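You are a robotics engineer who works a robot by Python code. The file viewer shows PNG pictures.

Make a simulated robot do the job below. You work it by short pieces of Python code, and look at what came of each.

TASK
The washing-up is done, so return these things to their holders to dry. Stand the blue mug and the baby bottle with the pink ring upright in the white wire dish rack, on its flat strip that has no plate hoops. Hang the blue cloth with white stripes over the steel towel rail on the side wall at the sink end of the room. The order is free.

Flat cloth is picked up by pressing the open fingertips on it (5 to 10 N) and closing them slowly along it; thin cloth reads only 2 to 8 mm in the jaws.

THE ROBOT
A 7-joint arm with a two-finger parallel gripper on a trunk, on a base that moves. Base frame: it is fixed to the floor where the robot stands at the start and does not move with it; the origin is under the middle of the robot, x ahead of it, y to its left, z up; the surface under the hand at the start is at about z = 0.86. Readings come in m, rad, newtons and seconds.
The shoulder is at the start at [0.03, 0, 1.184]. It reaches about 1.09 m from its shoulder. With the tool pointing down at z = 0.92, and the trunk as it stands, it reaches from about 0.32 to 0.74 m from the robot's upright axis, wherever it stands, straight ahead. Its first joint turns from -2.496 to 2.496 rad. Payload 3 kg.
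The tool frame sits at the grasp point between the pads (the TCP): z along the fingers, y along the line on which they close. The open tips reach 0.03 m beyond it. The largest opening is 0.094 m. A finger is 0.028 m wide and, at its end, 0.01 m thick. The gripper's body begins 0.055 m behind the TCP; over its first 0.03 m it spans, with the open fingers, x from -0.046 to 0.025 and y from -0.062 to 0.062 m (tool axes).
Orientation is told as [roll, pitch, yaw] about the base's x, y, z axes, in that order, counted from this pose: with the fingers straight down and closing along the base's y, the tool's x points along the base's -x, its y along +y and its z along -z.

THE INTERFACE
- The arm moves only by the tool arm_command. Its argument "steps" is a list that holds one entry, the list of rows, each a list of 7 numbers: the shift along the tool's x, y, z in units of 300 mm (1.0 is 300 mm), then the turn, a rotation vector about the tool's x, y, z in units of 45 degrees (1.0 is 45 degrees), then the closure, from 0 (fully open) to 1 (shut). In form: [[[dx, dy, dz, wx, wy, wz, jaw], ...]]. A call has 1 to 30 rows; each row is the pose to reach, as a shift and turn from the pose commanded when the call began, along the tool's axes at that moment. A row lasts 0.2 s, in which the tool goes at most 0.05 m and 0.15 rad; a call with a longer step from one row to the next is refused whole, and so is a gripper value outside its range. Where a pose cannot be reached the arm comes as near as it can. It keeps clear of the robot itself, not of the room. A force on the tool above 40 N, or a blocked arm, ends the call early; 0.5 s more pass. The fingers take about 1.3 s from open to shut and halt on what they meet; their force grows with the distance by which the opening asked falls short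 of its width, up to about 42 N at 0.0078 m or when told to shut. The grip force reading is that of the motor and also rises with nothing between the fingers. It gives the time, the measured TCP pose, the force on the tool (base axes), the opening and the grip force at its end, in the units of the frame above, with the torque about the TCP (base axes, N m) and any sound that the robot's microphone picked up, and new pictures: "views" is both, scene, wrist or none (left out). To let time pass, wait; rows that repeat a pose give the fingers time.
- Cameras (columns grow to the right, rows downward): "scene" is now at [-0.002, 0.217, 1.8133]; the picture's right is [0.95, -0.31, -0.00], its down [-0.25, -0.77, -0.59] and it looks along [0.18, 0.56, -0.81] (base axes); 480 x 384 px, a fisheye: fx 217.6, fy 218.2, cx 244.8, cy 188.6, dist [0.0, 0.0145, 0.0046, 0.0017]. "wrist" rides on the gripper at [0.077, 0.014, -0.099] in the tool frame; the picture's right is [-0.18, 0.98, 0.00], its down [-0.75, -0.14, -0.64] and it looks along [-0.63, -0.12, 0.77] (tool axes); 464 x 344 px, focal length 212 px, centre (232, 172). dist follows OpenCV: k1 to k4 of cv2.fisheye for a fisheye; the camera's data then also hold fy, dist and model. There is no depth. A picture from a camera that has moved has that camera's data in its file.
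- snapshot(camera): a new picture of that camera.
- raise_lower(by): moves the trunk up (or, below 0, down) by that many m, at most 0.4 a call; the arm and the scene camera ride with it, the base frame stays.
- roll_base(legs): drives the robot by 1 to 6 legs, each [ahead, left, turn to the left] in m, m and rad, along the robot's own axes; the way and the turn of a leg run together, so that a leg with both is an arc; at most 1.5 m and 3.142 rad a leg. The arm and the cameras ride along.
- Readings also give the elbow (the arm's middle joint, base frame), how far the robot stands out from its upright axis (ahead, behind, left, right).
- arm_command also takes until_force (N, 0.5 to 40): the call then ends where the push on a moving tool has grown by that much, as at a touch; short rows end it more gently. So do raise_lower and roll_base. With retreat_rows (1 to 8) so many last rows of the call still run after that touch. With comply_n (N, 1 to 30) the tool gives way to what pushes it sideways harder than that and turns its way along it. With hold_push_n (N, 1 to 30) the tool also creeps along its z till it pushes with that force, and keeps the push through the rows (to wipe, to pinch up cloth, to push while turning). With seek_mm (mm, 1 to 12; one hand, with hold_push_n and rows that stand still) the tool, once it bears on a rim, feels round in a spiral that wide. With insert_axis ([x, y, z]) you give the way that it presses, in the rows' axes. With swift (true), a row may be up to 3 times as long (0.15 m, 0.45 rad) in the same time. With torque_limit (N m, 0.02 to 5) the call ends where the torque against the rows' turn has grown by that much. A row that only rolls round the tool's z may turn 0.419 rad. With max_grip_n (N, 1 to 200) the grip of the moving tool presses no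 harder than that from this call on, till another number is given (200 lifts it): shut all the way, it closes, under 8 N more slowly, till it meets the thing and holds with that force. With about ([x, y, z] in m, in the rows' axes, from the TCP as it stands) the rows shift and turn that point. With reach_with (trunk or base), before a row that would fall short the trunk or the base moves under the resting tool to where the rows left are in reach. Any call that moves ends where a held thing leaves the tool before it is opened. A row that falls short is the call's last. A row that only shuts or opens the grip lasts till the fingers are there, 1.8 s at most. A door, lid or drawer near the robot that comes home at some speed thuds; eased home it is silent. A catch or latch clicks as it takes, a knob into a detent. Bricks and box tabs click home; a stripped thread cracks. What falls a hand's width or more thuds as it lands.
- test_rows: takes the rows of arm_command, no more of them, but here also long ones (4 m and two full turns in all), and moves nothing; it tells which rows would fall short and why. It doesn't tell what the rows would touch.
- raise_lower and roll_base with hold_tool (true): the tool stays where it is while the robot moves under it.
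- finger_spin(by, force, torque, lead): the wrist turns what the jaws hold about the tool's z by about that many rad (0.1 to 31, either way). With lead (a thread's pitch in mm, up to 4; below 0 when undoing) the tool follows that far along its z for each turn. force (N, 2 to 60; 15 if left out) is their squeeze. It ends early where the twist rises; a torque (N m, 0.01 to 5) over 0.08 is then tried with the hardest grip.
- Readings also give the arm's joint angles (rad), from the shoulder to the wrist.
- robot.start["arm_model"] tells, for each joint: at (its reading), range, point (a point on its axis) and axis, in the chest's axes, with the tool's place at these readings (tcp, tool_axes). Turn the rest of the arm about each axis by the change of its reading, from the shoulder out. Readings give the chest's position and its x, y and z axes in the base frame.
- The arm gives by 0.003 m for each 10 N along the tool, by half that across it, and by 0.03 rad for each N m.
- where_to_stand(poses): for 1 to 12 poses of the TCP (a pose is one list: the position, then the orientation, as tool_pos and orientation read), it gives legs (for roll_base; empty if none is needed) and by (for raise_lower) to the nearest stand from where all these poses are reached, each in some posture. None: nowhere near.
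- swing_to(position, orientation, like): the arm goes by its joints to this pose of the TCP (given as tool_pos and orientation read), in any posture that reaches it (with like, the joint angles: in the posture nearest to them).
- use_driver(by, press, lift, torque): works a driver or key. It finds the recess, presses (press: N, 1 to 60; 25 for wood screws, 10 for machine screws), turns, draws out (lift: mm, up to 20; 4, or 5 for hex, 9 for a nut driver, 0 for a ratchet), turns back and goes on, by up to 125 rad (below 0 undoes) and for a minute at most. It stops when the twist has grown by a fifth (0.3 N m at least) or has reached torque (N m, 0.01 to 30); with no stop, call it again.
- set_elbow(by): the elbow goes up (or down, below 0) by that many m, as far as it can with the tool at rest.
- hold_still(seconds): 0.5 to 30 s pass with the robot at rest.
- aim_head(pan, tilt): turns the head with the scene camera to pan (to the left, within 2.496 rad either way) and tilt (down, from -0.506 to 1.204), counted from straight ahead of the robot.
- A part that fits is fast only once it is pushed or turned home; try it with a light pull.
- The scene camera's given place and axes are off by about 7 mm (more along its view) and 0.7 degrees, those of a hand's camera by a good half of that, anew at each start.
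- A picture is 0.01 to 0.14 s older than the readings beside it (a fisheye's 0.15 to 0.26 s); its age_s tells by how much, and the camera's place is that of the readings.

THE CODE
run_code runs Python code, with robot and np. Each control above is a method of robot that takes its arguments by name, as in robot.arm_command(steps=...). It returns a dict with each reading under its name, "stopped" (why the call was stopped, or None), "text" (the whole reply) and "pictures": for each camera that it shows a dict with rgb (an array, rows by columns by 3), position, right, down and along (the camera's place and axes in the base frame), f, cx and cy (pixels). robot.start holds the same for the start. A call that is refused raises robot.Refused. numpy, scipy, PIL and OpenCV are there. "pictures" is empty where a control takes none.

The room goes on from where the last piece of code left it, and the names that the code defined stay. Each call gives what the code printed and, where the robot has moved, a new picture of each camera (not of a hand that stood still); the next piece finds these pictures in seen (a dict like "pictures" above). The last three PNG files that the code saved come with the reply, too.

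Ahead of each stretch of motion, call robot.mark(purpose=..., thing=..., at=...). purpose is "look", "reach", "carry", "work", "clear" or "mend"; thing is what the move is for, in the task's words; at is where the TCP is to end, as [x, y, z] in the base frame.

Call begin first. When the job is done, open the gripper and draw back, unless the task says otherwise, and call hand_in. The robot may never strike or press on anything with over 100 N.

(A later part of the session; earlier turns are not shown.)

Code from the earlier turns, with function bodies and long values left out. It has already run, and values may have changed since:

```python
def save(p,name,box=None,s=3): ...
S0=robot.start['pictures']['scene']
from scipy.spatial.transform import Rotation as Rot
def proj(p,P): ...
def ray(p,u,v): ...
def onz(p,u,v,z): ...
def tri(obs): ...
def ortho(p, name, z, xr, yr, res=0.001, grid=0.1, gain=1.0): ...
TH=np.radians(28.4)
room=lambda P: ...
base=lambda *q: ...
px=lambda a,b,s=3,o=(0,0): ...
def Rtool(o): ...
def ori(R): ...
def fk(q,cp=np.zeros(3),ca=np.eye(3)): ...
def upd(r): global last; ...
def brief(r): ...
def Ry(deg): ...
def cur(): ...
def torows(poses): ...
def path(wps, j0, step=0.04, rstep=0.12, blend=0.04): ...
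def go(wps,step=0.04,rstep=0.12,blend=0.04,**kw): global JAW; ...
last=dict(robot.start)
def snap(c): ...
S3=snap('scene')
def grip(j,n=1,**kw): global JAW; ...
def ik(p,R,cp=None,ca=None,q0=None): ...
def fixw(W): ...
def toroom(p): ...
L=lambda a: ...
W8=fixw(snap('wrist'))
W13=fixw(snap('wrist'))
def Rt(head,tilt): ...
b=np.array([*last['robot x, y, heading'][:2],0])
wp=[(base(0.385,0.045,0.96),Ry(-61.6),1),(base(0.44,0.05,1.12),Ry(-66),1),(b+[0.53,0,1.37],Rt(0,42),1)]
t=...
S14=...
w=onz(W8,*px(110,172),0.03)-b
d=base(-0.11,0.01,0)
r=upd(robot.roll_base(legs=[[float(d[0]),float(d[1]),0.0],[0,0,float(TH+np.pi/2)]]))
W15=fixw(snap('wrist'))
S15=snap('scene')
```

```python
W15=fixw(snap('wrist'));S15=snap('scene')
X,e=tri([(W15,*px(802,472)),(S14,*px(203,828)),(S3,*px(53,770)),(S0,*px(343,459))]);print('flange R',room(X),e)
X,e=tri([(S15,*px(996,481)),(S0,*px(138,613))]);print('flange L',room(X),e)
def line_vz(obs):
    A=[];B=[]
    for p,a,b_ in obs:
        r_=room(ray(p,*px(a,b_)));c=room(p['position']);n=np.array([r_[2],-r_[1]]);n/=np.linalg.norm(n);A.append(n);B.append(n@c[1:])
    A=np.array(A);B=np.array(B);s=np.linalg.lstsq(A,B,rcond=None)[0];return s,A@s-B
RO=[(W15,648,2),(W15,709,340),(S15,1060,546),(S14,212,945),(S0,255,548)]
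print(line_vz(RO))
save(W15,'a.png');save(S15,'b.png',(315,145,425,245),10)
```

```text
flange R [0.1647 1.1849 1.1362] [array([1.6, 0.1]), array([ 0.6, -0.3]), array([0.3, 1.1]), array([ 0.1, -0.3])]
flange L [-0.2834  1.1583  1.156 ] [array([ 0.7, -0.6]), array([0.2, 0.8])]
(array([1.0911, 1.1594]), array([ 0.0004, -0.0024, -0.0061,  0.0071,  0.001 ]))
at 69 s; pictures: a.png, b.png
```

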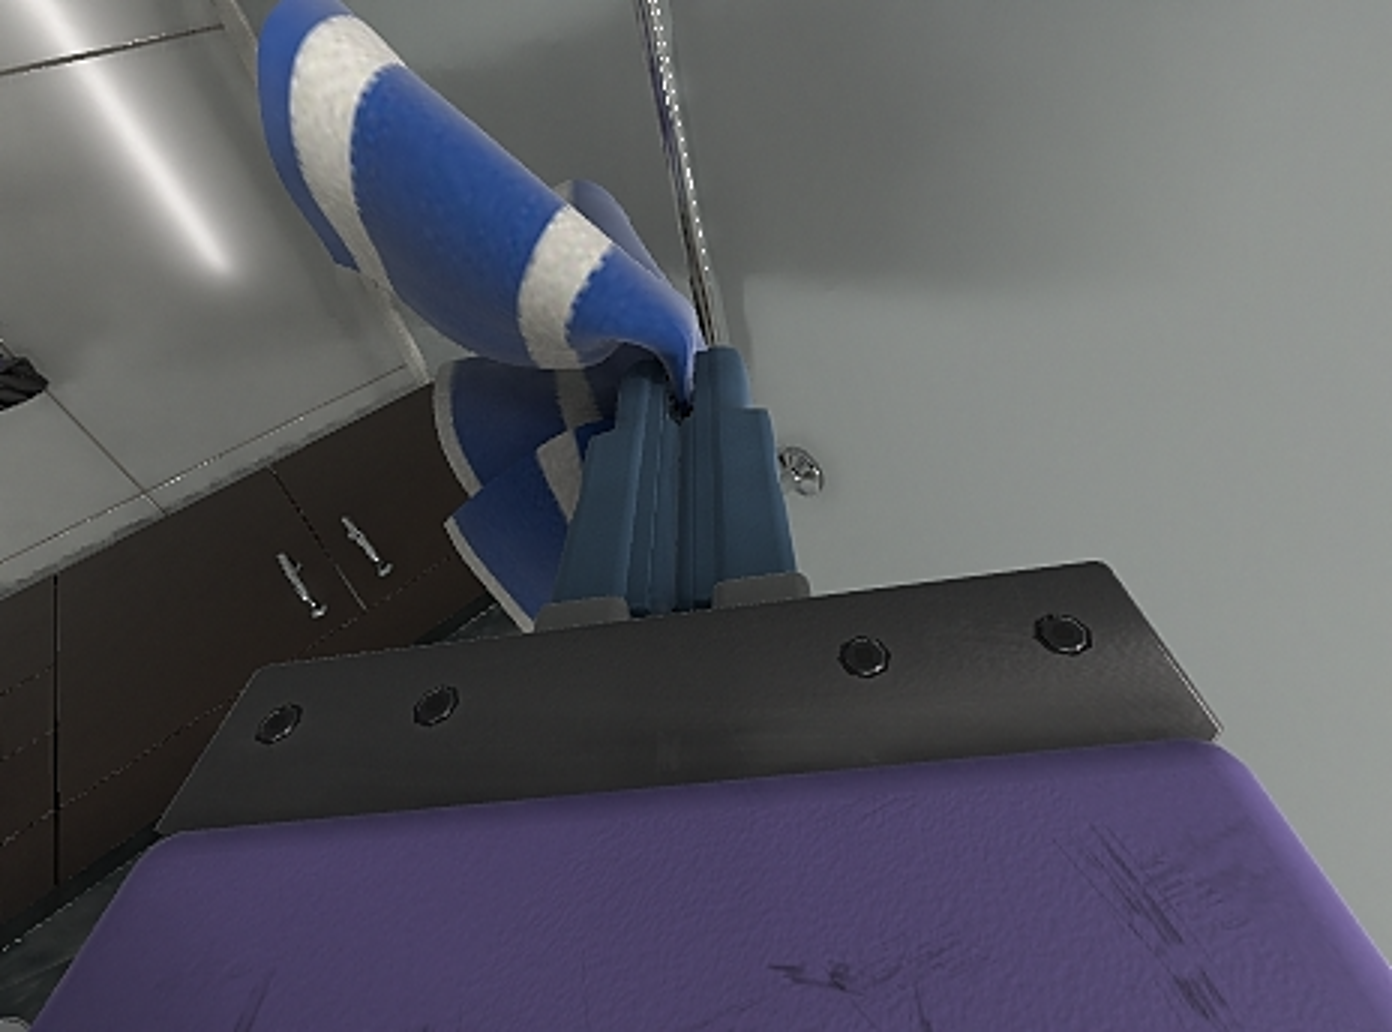

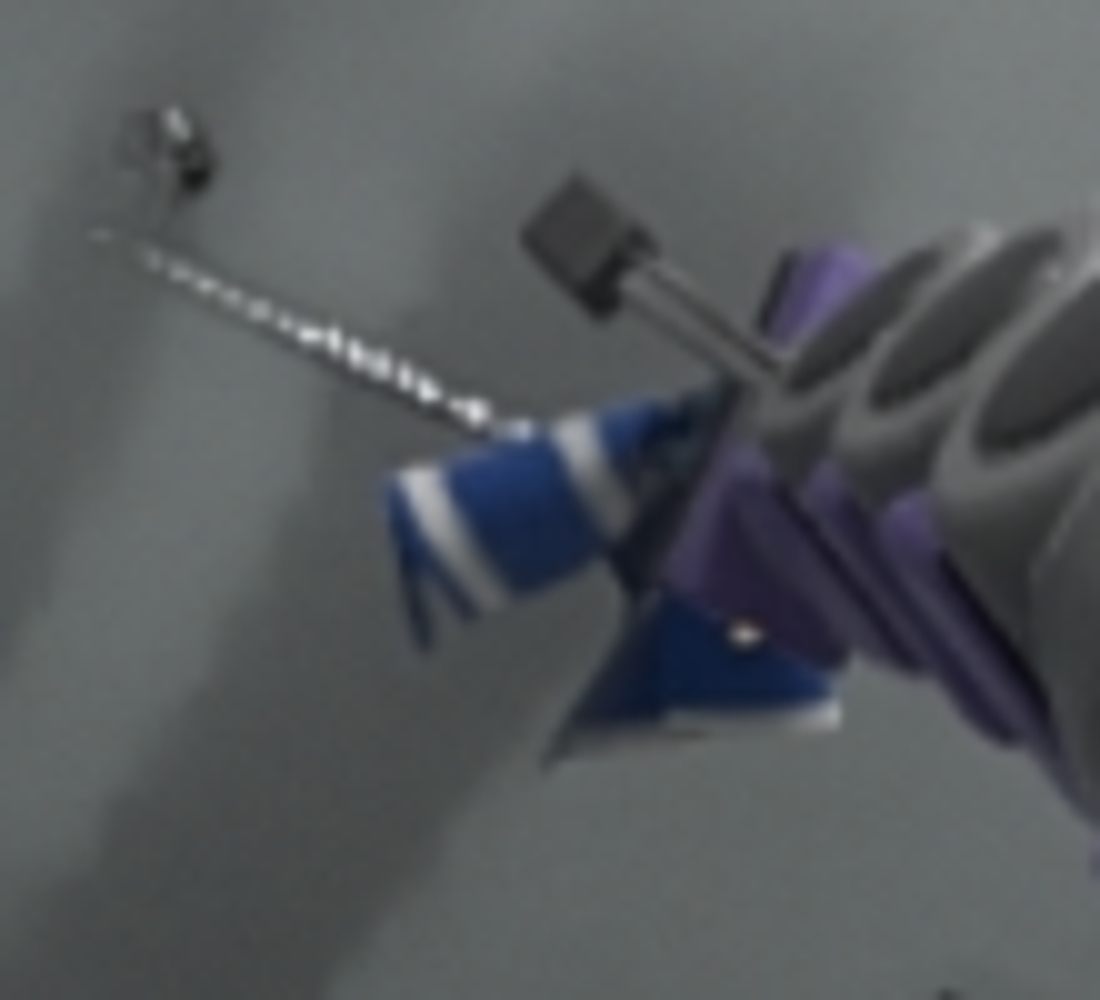

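```python
p,R=cur();tip=p+R[:,2]*0.03
o=(315,145)
for nm,w,s in[('Lnear',(335,265),(470,615)),('Lfar',(395,295),(425,655)),('Rnear',(445,520),(665,718)),('Rfar',(440,362),(548,768)),('Lfold',(275,10),(392,480))]:
    X,e=tri([(W15,*px(*w)),(S15,*px(*s,10,o))]);print(nm,room(X-tip),e)
HD=np.degrees(TH)+90
def tcp(u,v,z,tilt): 
    R=Rt(HD,tilt);return base(u,v,z)-0.03*R[:,2],R
go([(*tcp(-0.06,1.08,1.365,42),1)],step=0.018)
W16=fixw(snap('wrist'));S16=snap('scene')
save(W16,'a.png');save(S16,'b.png',(315,115,445,245),8)
```

```text
Lnear [-0.0346 -0.0391 -0.0811] [array([2.9, 6.9]), array([-1.3, -0.7])]
Lfar [-0.0195 -0.0153 -0.1374] [array([-3.1, -5.6]), array([1.6, 0.5])]
Rnear [ 0.0419 -0.0469 -0.0776] [array([2.8, 2.6]), array([-1.1,  0.1])]
Rfar [ 0.0422  0.0028 -0.1914] [array([2.9, 4.7]), array([-1.8, -0.4])]
Lfold [-0.0814 -0.0365 -0.0399] [array([ 1.2, 11.2]), array([-0.9, -1.1])]
stop None | t 72.5 pos [-0.5578, 0.9039, 1.3867] room [-0.0608  1.0604  1.3867] ori [0.737, -0.001, 0.493] F [0.1, 0.3, -0.1] w 0.0045 ff 42.6 q [0.168, 0.131, -0.07, 0.394, 0.415, 0.152, 1.189] elbow [-0.0947  0.6943  1.6614]
  > joints allow a turn about the tool's z of: [2.094, -4.887]
at 73 s; pictures: scene, wrist, a.png, b.png
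```

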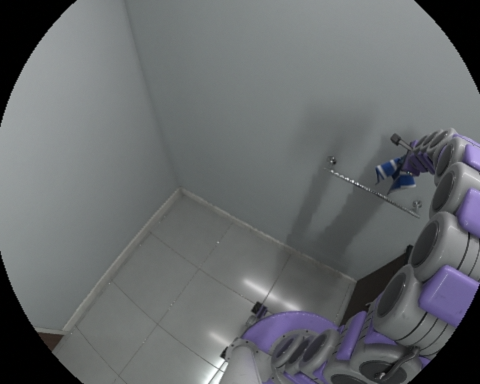

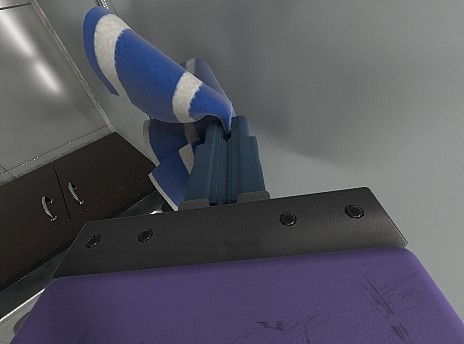

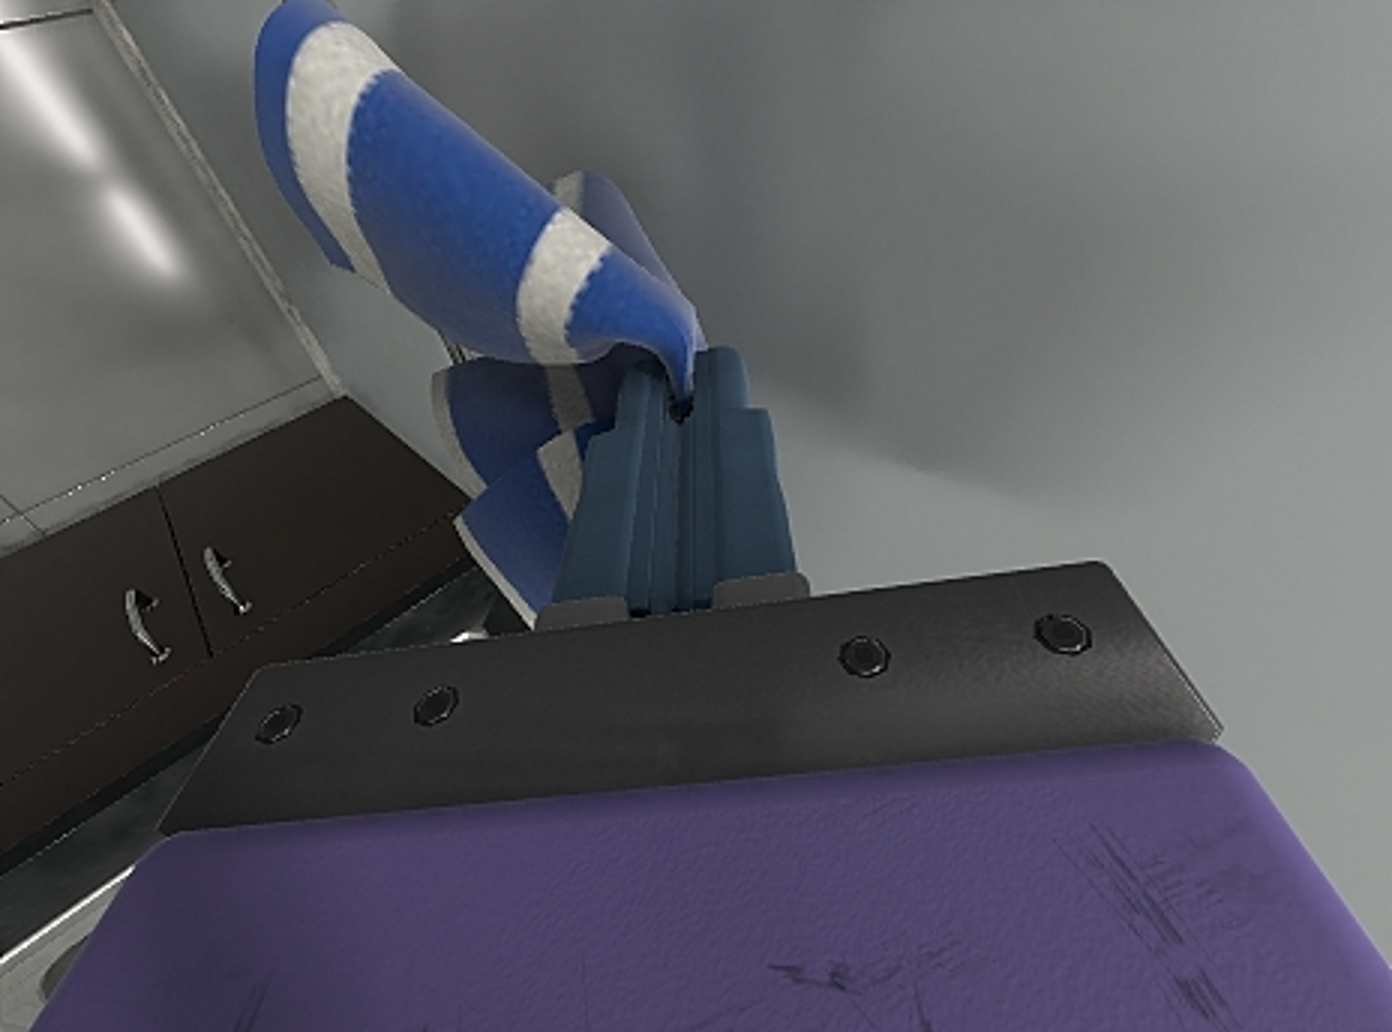

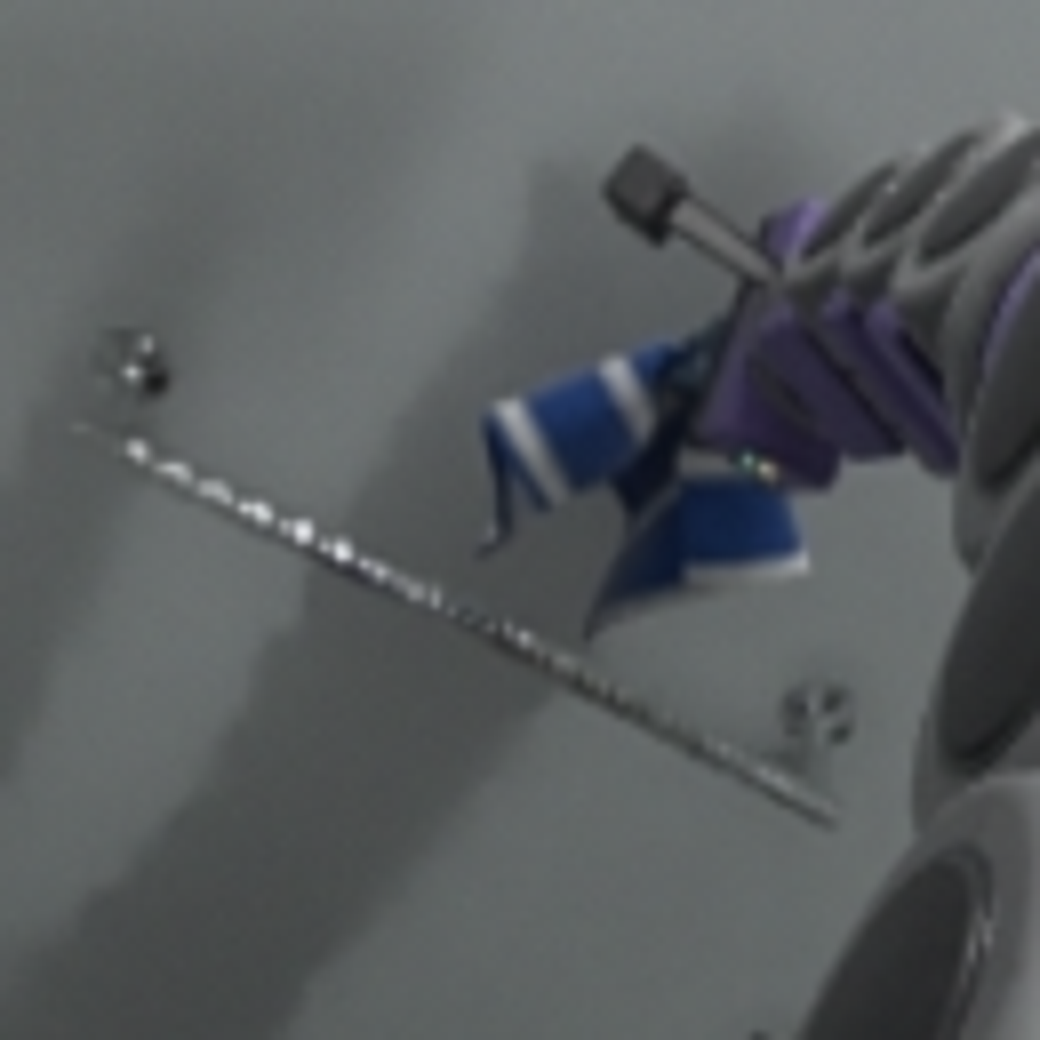

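```python
s,e=line_vz([(W15,648,2),(W15,709,340),(W16,458,350)]);print(s,e)
print('flange at that z',room(onz(W15,*px(802,472),s[1])))
o=(315,115)
print('scene flanges',[room(onz(S16,*px(a,b_,8,o),s[1])) for a,b_ in[(135,362),(818,712),(470,620),(835,820),(75,430)]])
print('corner',room(tri([(W15,*px(427,385)),(W16,*px(346,396))])[0]),room(onz(W16,*px(346,396),0.1)),room(onz(W16,*px(110,0),0.09)),room(onz(W16,*px(92,0),0.0)))
print('door gap',room(tri([(W15,*px(367,611)),(W16,*px(212,656))])[0]))
p,R=cur();tip=p+R[:,2]*0.03
for nm,w,s_ in[('Lnear',(332,267),(548,512)),('Rnear',(453,520),(685,578)),('Rfar',(433,375),(588,640)),('Lfold',(275,15),(490,412))]:
    X,e=tri([(W16,*px(*w)),(S16,*px(*s_,8,o))]);print(nm,room(X-tip),e)
for z in(0.16,0.18,0.2):print(z,room(onz(S16,*px(478,555,8,o),tip[2]-z)-tip),room(onz(S16,*px(588,640,8,o),tip[2]-z)-tip),room(onz(W16,*px(433,375),tip[2]-z)-tip),room(onz(W16,*px(590,172),tip[2]-z+0.04)-tip))
print(proj(S16,W16['position']),px(643,195,8,o))
save(W16,'a.png',(120,90,200,150),12)
```

```text
[1.1008 1.1455] [ 0.0015 -0.0015  0.    ]
flange at that z [0.1505 1.1695 1.1455]
scene flanges [array([-0.2857,  1.165 ,  1.1455]), array([0.1684, 1.156 , 1.1455]), array([-0.0631,  1.0939,  1.1455]), array([0.1843, 1.0865, 1.1455]), array([-0.3018,  1.0961,  1.1455])]
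corner [0.3875 1.1753 0.0023] [0.3526 1.164  0.1   ] [-0.2699  1.1738  0.09  ] [-0.2818  1.1636  0.    ]
door gap [0.34   0.8239 0.6943]
Lnear [-0.0314 -0.0426 -0.0792] [array([ 4.2, 11.8]), array([-2.1, -1.1])]
Rnear [ 0.0461 -0.0456 -0.0777] [array([3.5, 4.2]), array([-1.4,  0. ])]
Rfar [ 0.0411 -0.0076 -0.1753] [array([2.9, 5.7]), array([-1.9, -0.5])]
Lfold [-0.0785 -0.0394 -0.0418] [array([ 2.3, 18.1]), array([-1.5, -1.6])]
0.16 [-0.0253 -0.0022 -0.16  ] [ 0.043  -0.0213 -0.16  ] [ 0.0266 -0.0113 -0.16  ] [-0.0308  0.0644 -0.12  ]
0.18 [-0.0185  0.0193 -0.18  ] [ 0.0521 -0.0004 -0.18  ] [ 0.0343 -0.0064 -0.18  ] [-0.0268  0.0767 -0.14  ]
0.2 [-0.0116  0.0409 -0.2   ] [ 0.0612  0.0204 -0.2   ] [ 0.042  -0.0016 -0.2   ] [-0.0228  0.0891 -0.16  ]
[393.7295 138.8761] (394.9375, 138.9375)
at 73 s; pictures: a.png
```

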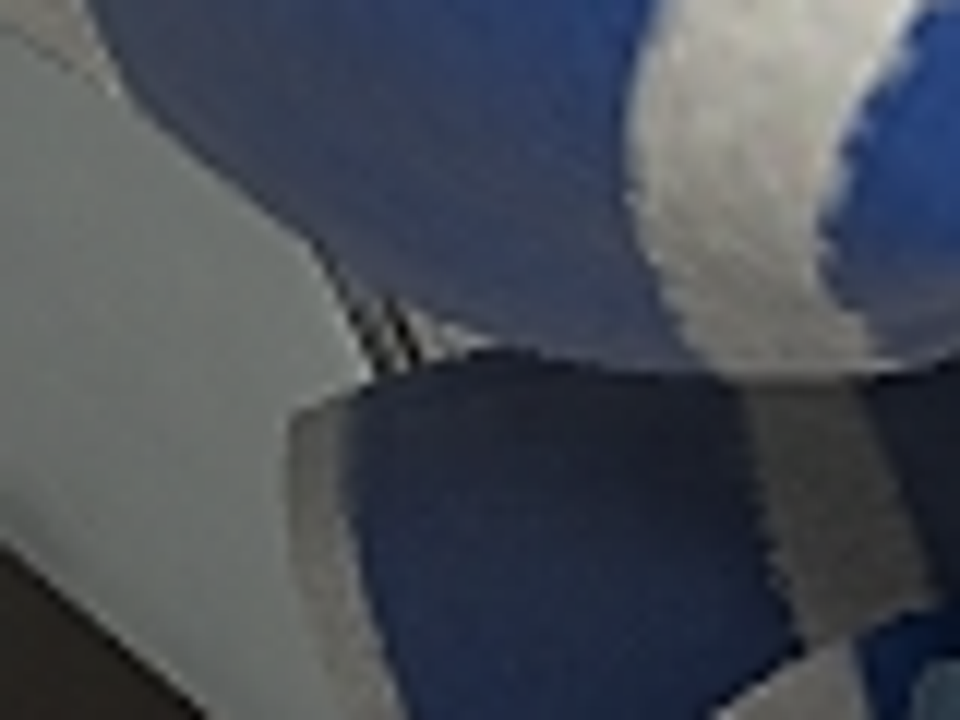

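```python
go([(*tcp(-0.06,1.143,1.365,42),1),(*tcp(-0.06,1.143,1.295,42),1),(*tcp(-0.06,1.118,1.25,42),1)],step=0.012,blend=0.012)
W17=fixw(snap('wrist'));S17=snap('scene')
save(W17,'a.png');save(S17,'b.png',(315,115,445,245),8)
```

```text
stop None | t 79.4 pos [-0.5743, 0.9354, 1.2723] room [-0.0603  1.096   1.2723] ori [0.731, 0.0, 0.495] F [0.7, -0.4, -0.3] w 0.0045 ff 41.9 q [0.099, 0.206, -0.009, 0.403, 0.412, 0.068, 1.098] elbow [-0.0749  0.7622  1.5918]
  > joints allow a turn about the tool's z of: [2.269, -5.061]
at 80 s; pictures: scene, wrist, a.png, b.png
```

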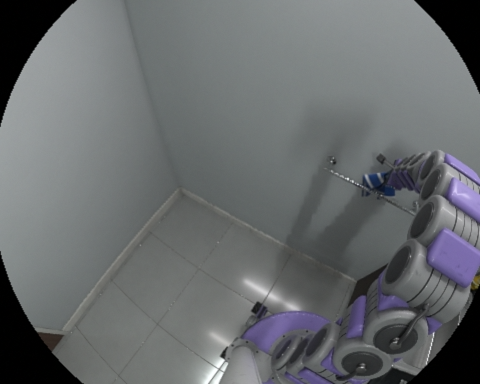

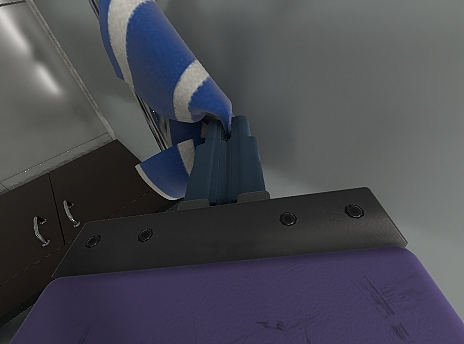

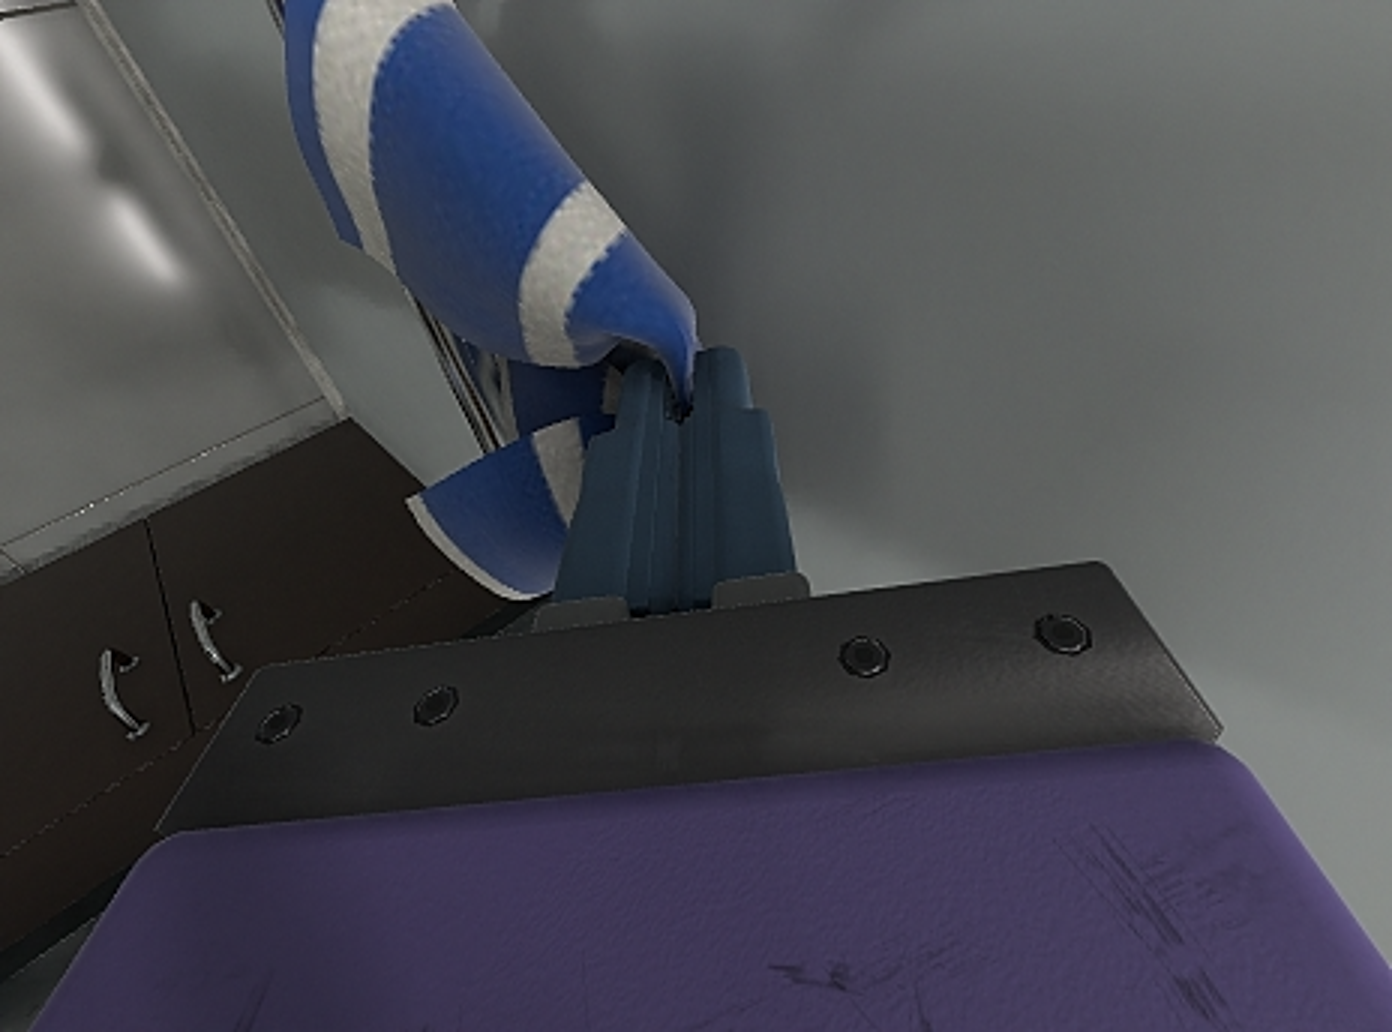

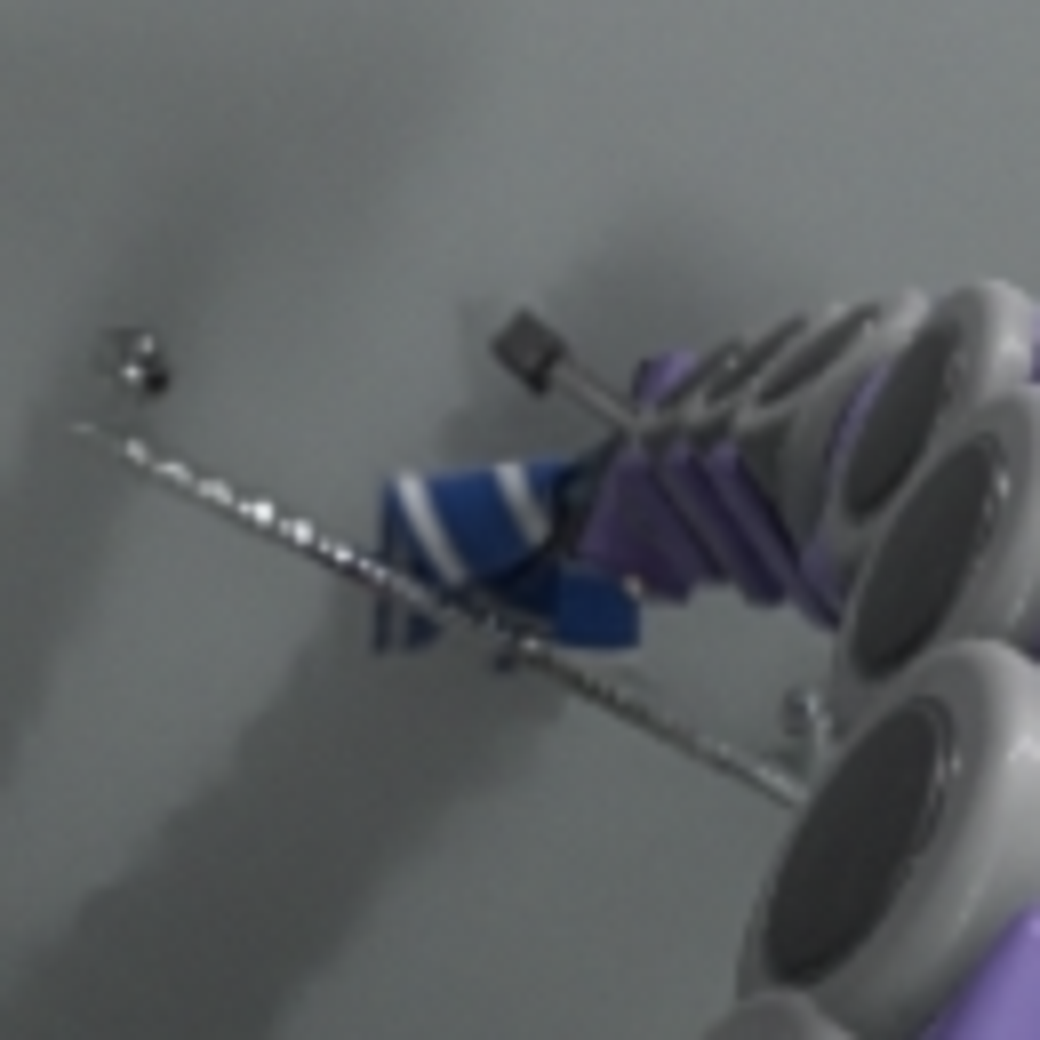

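```python
s,e=line_vz([(W15,648,2),(W15,709,340),(W16,462,350),(W17,491,437)]);print(s,e)
rv,rz=s
go([(*tcp(-0.06,rv-0.005,rz+0.075,42),1),(*tcp(-0.06,rv-0.018,rz+0.028,42),1)],step=0.01,blend=0.01)
W18=fixw(snap('wrist'));S18=snap('scene')
save(W18,'a.png');save(S18,'b.png',(325,145,425,235),10)
```

```text
[1.1028 1.143 ] [ 0.0015 -0.0015  0.0007 -0.0006]
stop None | t 83.1 pos [-0.5603, 0.909, 1.1937] room [-0.0605  1.0661  1.1937] ori [0.731, 0.0, 0.495] F [0.5, 0.6, -0.4] w 0.0045 ff 41.9 q [0.007, 0.222, 0.131, 0.459, 0.326, -0.033, 0.97] elbow [-0.0486  0.765   1.5499]
  > joints allow a turn about the tool's z of: [3.665, -6.283]
at 83 s; pictures: scene, wrist, a.png, b.png
```

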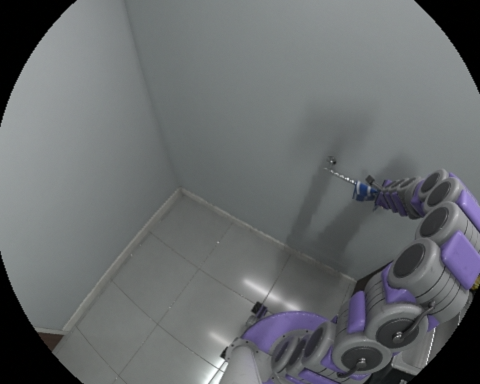

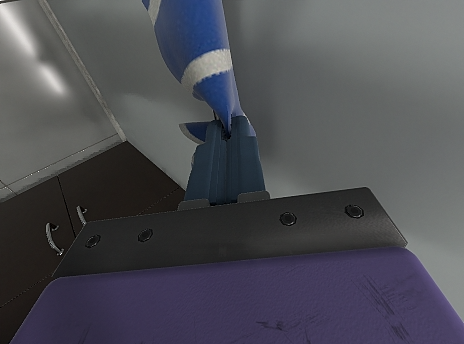

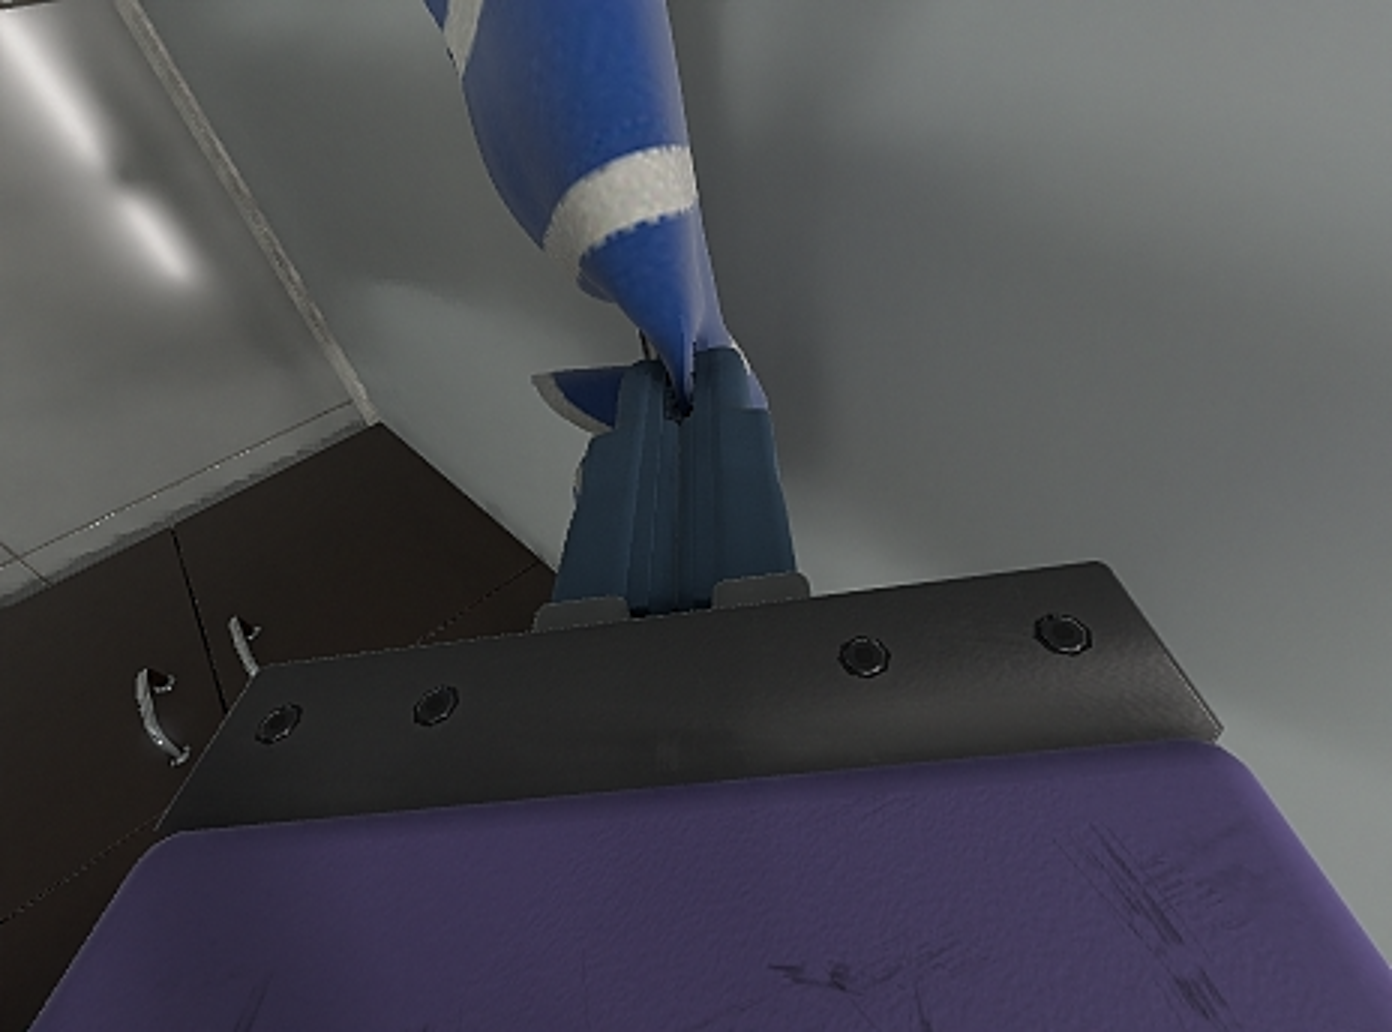

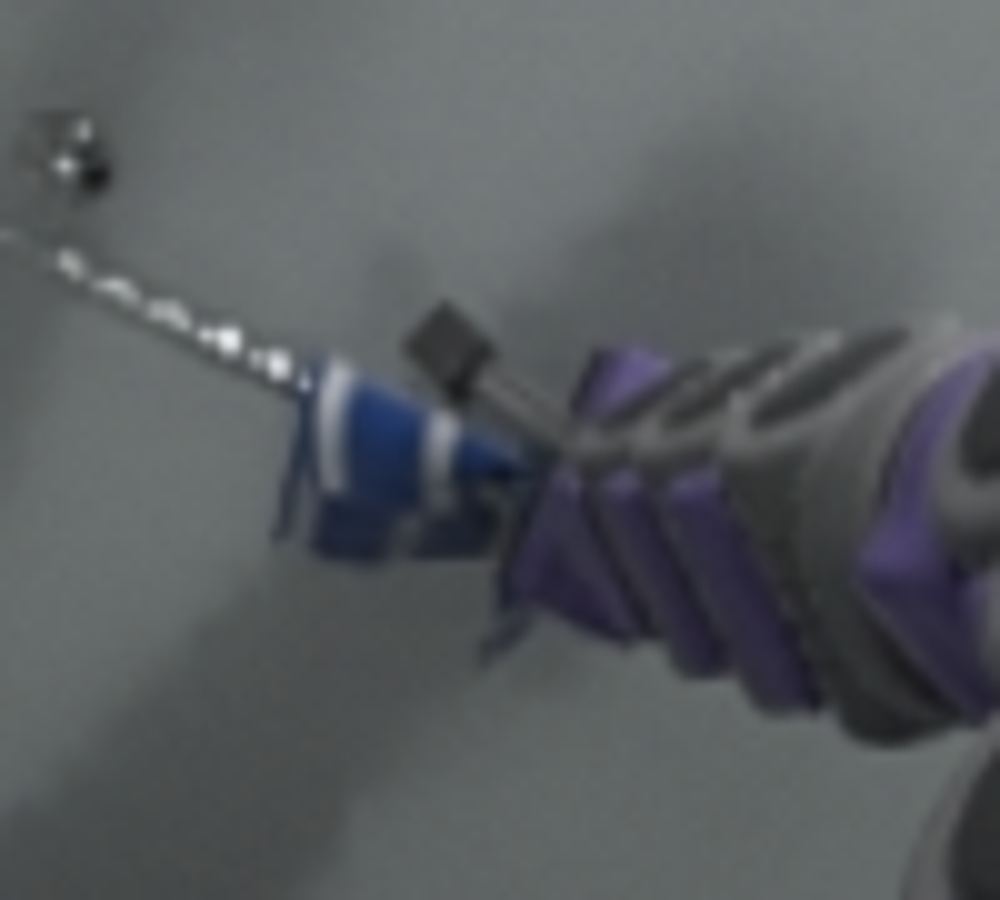

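```python
print('far corner after pinch',room(onz(W13,*px(1265,597),0.863)),'near edge',room(onz(W13,*px(607,415),0.863)))
p,R=cur()
r_=R.T@ray(W18,*px(686,412));c=R.T@(W18['position']-p)
for x in(0.014,0.007,0):print('loop top',c+r_*(x-c[0])/r_[0])
def onv(p,u,v,vv):
    r_=room(ray(p,u,v));c=room(p['position']);return c+r_*(vv-c[1])/r_[1]
def onu(p,u,v,uu):
    r_=room(ray(p,u,v));c=room(p['position']);return c+r_*(uu-c[0])/r_[0]
o=(325,145)
for vv in(1.06,1.075,1.09,1.11,1.13):print(vv,'near',onv(S18,*px(322,492,10,o),vv),'far',onv(S18,*px(278,540,10,o),vv),'farR',onv(S18,*px(485,662,10,o),vv))
print('Rnear',[onu(W18,*px(531,377),uu) for uu in(0.0,0.02,0.04)])
```

```text
far corner after pinch [ 0.533  -0.0493  0.863 ] near edge [0.3572 0.0461 0.863 ]
loop top [0.014  0.0027 0.0033]
loop top [0.007  0.0011 0.0155]
loop top [ 0.     -0.0005  0.0276]
1.06 near [-0.1294  1.06    1.1276] far [-0.1335  1.06    1.0882] farR [-0.0212  1.06    1.0759]
1.075 near [-0.1255  1.075   1.1115] far [-0.1297  1.075   1.0711] farR [-0.0147  1.075   1.0585]
1.09 near [-0.1216  1.09    1.0953] far [-0.1259  1.09    1.054 ] farR [-0.0083  1.09    1.0412]
1.11 near [-0.1164  1.11    1.0738] far [-0.1208  1.11    1.0312] farR [0.0003 1.11   1.018 ]
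1.13 near [-0.1112  1.13    1.0522] far [-0.1157  1.13    1.0084] farR [0.0089 1.13   0.9948]
Rnear [array([0.    , 1.123 , 0.9871]), array([0.02  , 1.1397, 0.9437]), array([0.04  , 1.1564, 0.9003])]
at 83 s; pictures: none, as the robot has not moved
```

```python
go([(*tcp(-0.06,rv-0.037,rz+0.012,42),1),(*tcp(-0.06,rv-0.041,rz-0.014,42),1)],step=0.007,blend=0.007)
W19=fixw(snap('wrist'));S19=snap('scene')
save(W19,'a.png');save(S19,'b.png',(325,145,425,235),10)
```

```text
stop None | t 85.8 pos [-0.5467, 0.8874, 1.1518] room [-0.0588  1.0406  1.1518] ori [0.731, 0.0, 0.495] F [-0.4, 0.6, 0.1] w 0.0045 ff 41.7 q [-0.016, 0.23, 0.215, 0.492, 0.239, -0.089, 0.915] elbow [-0.029   0.7649  1.5211]
  > joints allow a turn about the tool's z of: [3.316, -6.109]
at 86 s; pictures: scene, wrist, a.png, b.png
```

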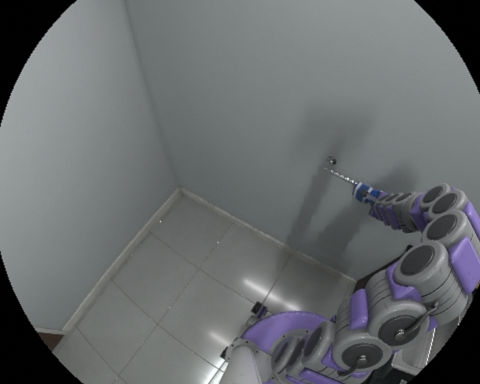

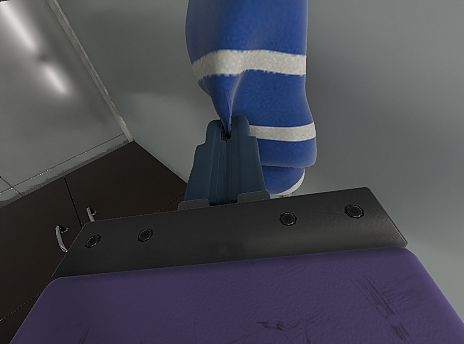

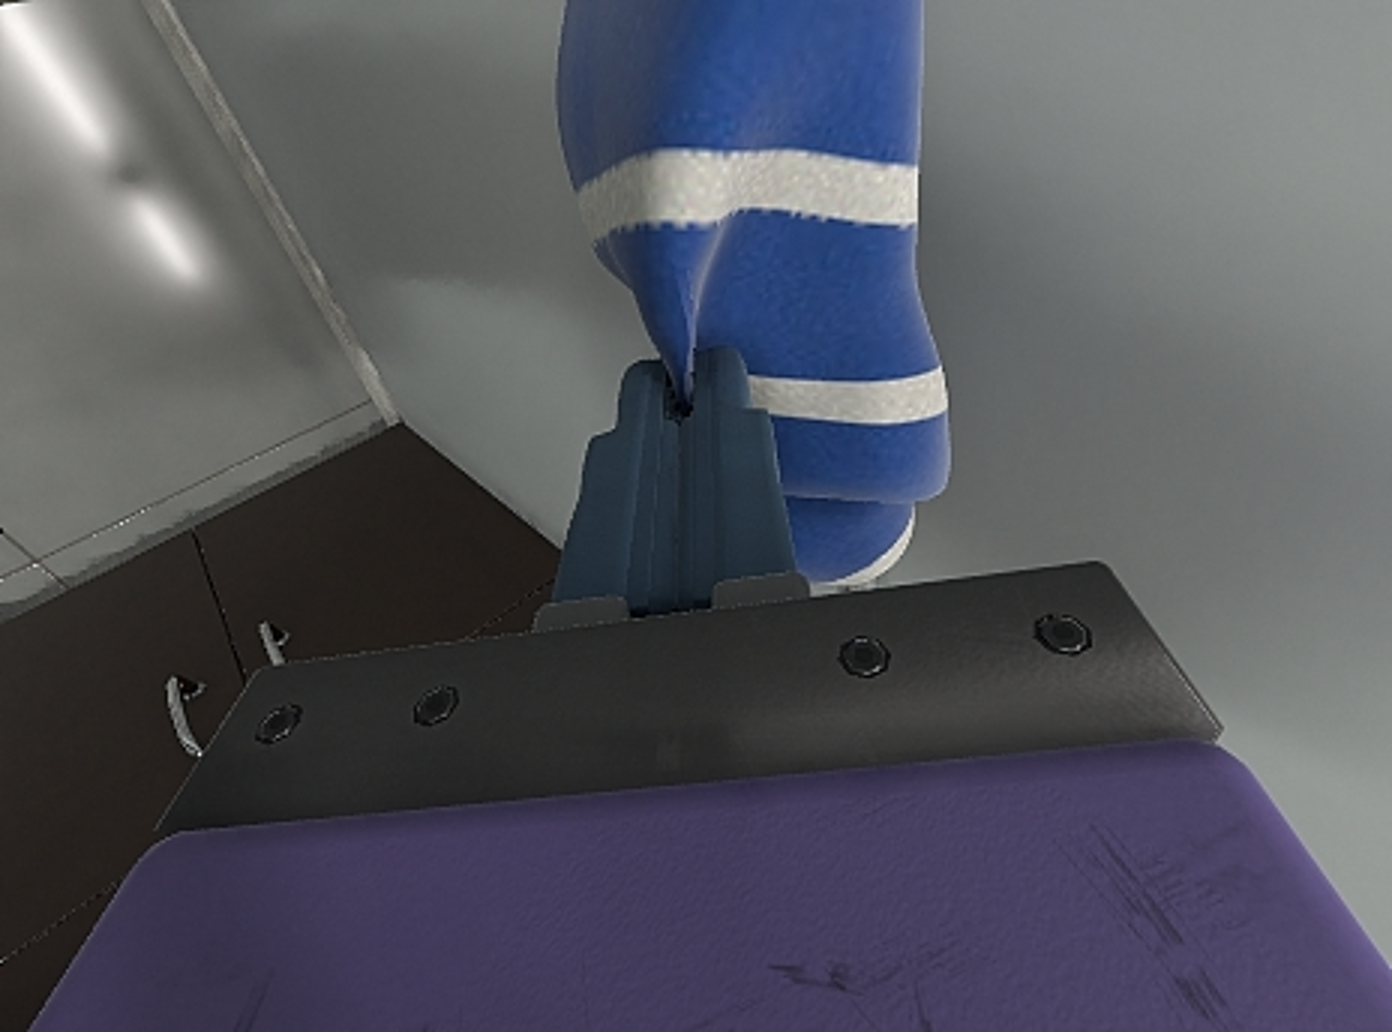

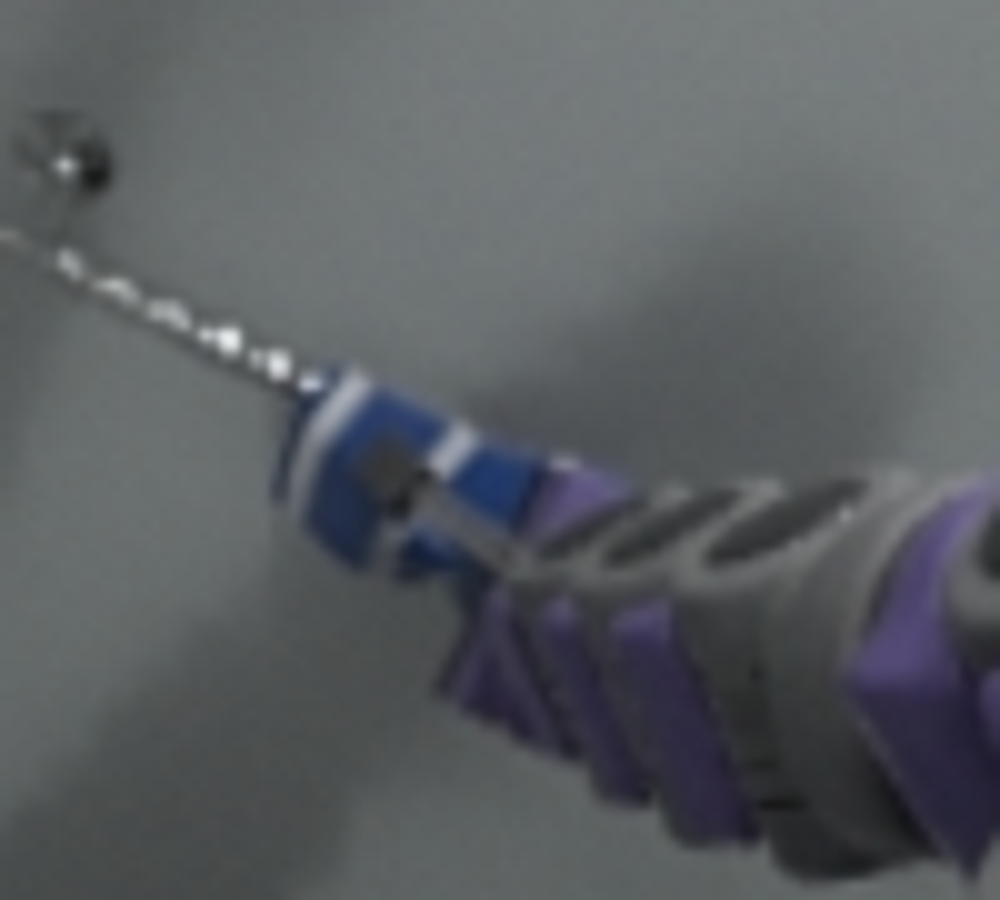

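```python
p,R=cur();R=Rt(HD,42)
end=tcp(-0.06,0.955,1.26,42)
t=robot.test_rows(steps=[torows([(p-0.06*R[:,2]-0.012*R[:,1],R,0.5),(*end,0)])])['text'];print(t)
robot.mark(purpose='clear',thing='blue cloth with white stripes',at=L(end[0]))
ps=[(p-0.002*k*R[:,1],R,j) for k,j in zip((0.5,1,2,3,4),(0.85,0.79,0.73,0.67,0.63))]
ps+=[(p-0.009*R[:,1]-d_*R[:,2],R,j) for d_,j in((0.002,0.6),(0.008,0.6),(0.018,0.6),(0.032,0.55),(0.05,0.45))]
if 'would fall short' not in t:
    a=ps[-1][0];ps+=[(a+(end[0]-a)*f,R,j) for f,j in((0.2,0.3),(0.45,0.15),(0.7,0),(0.9,0),(1,0))]
r=upd(robot.arm_command(steps=[torows(ps)]));JAW=ps[-1][2];brief(r)
W20=fixw(snap('wrist'));S20=snap('scene')
save(W20,'a.png');save(S20,'b.png',(325,145,425,235),10)
```

```text
every row is in reach
stop None | t 89.3 pos [-0.4966, 0.7956, 1.2806] room [-0.0584  0.936   1.2806] ori [0.732, 0.0, 0.499] F [0.7, -0.2, 0.5] w 0.0938 ff 0.1 q [0.119, 0.07, 0.113, 0.579, 0.354, -0.04, 0.935] elbow [-0.0433  0.6407  1.6391]
  > joints allow a turn about the tool's z of: [3.491, -6.283]
at 89 s; pictures: scene, wrist, a.png, b.png
```

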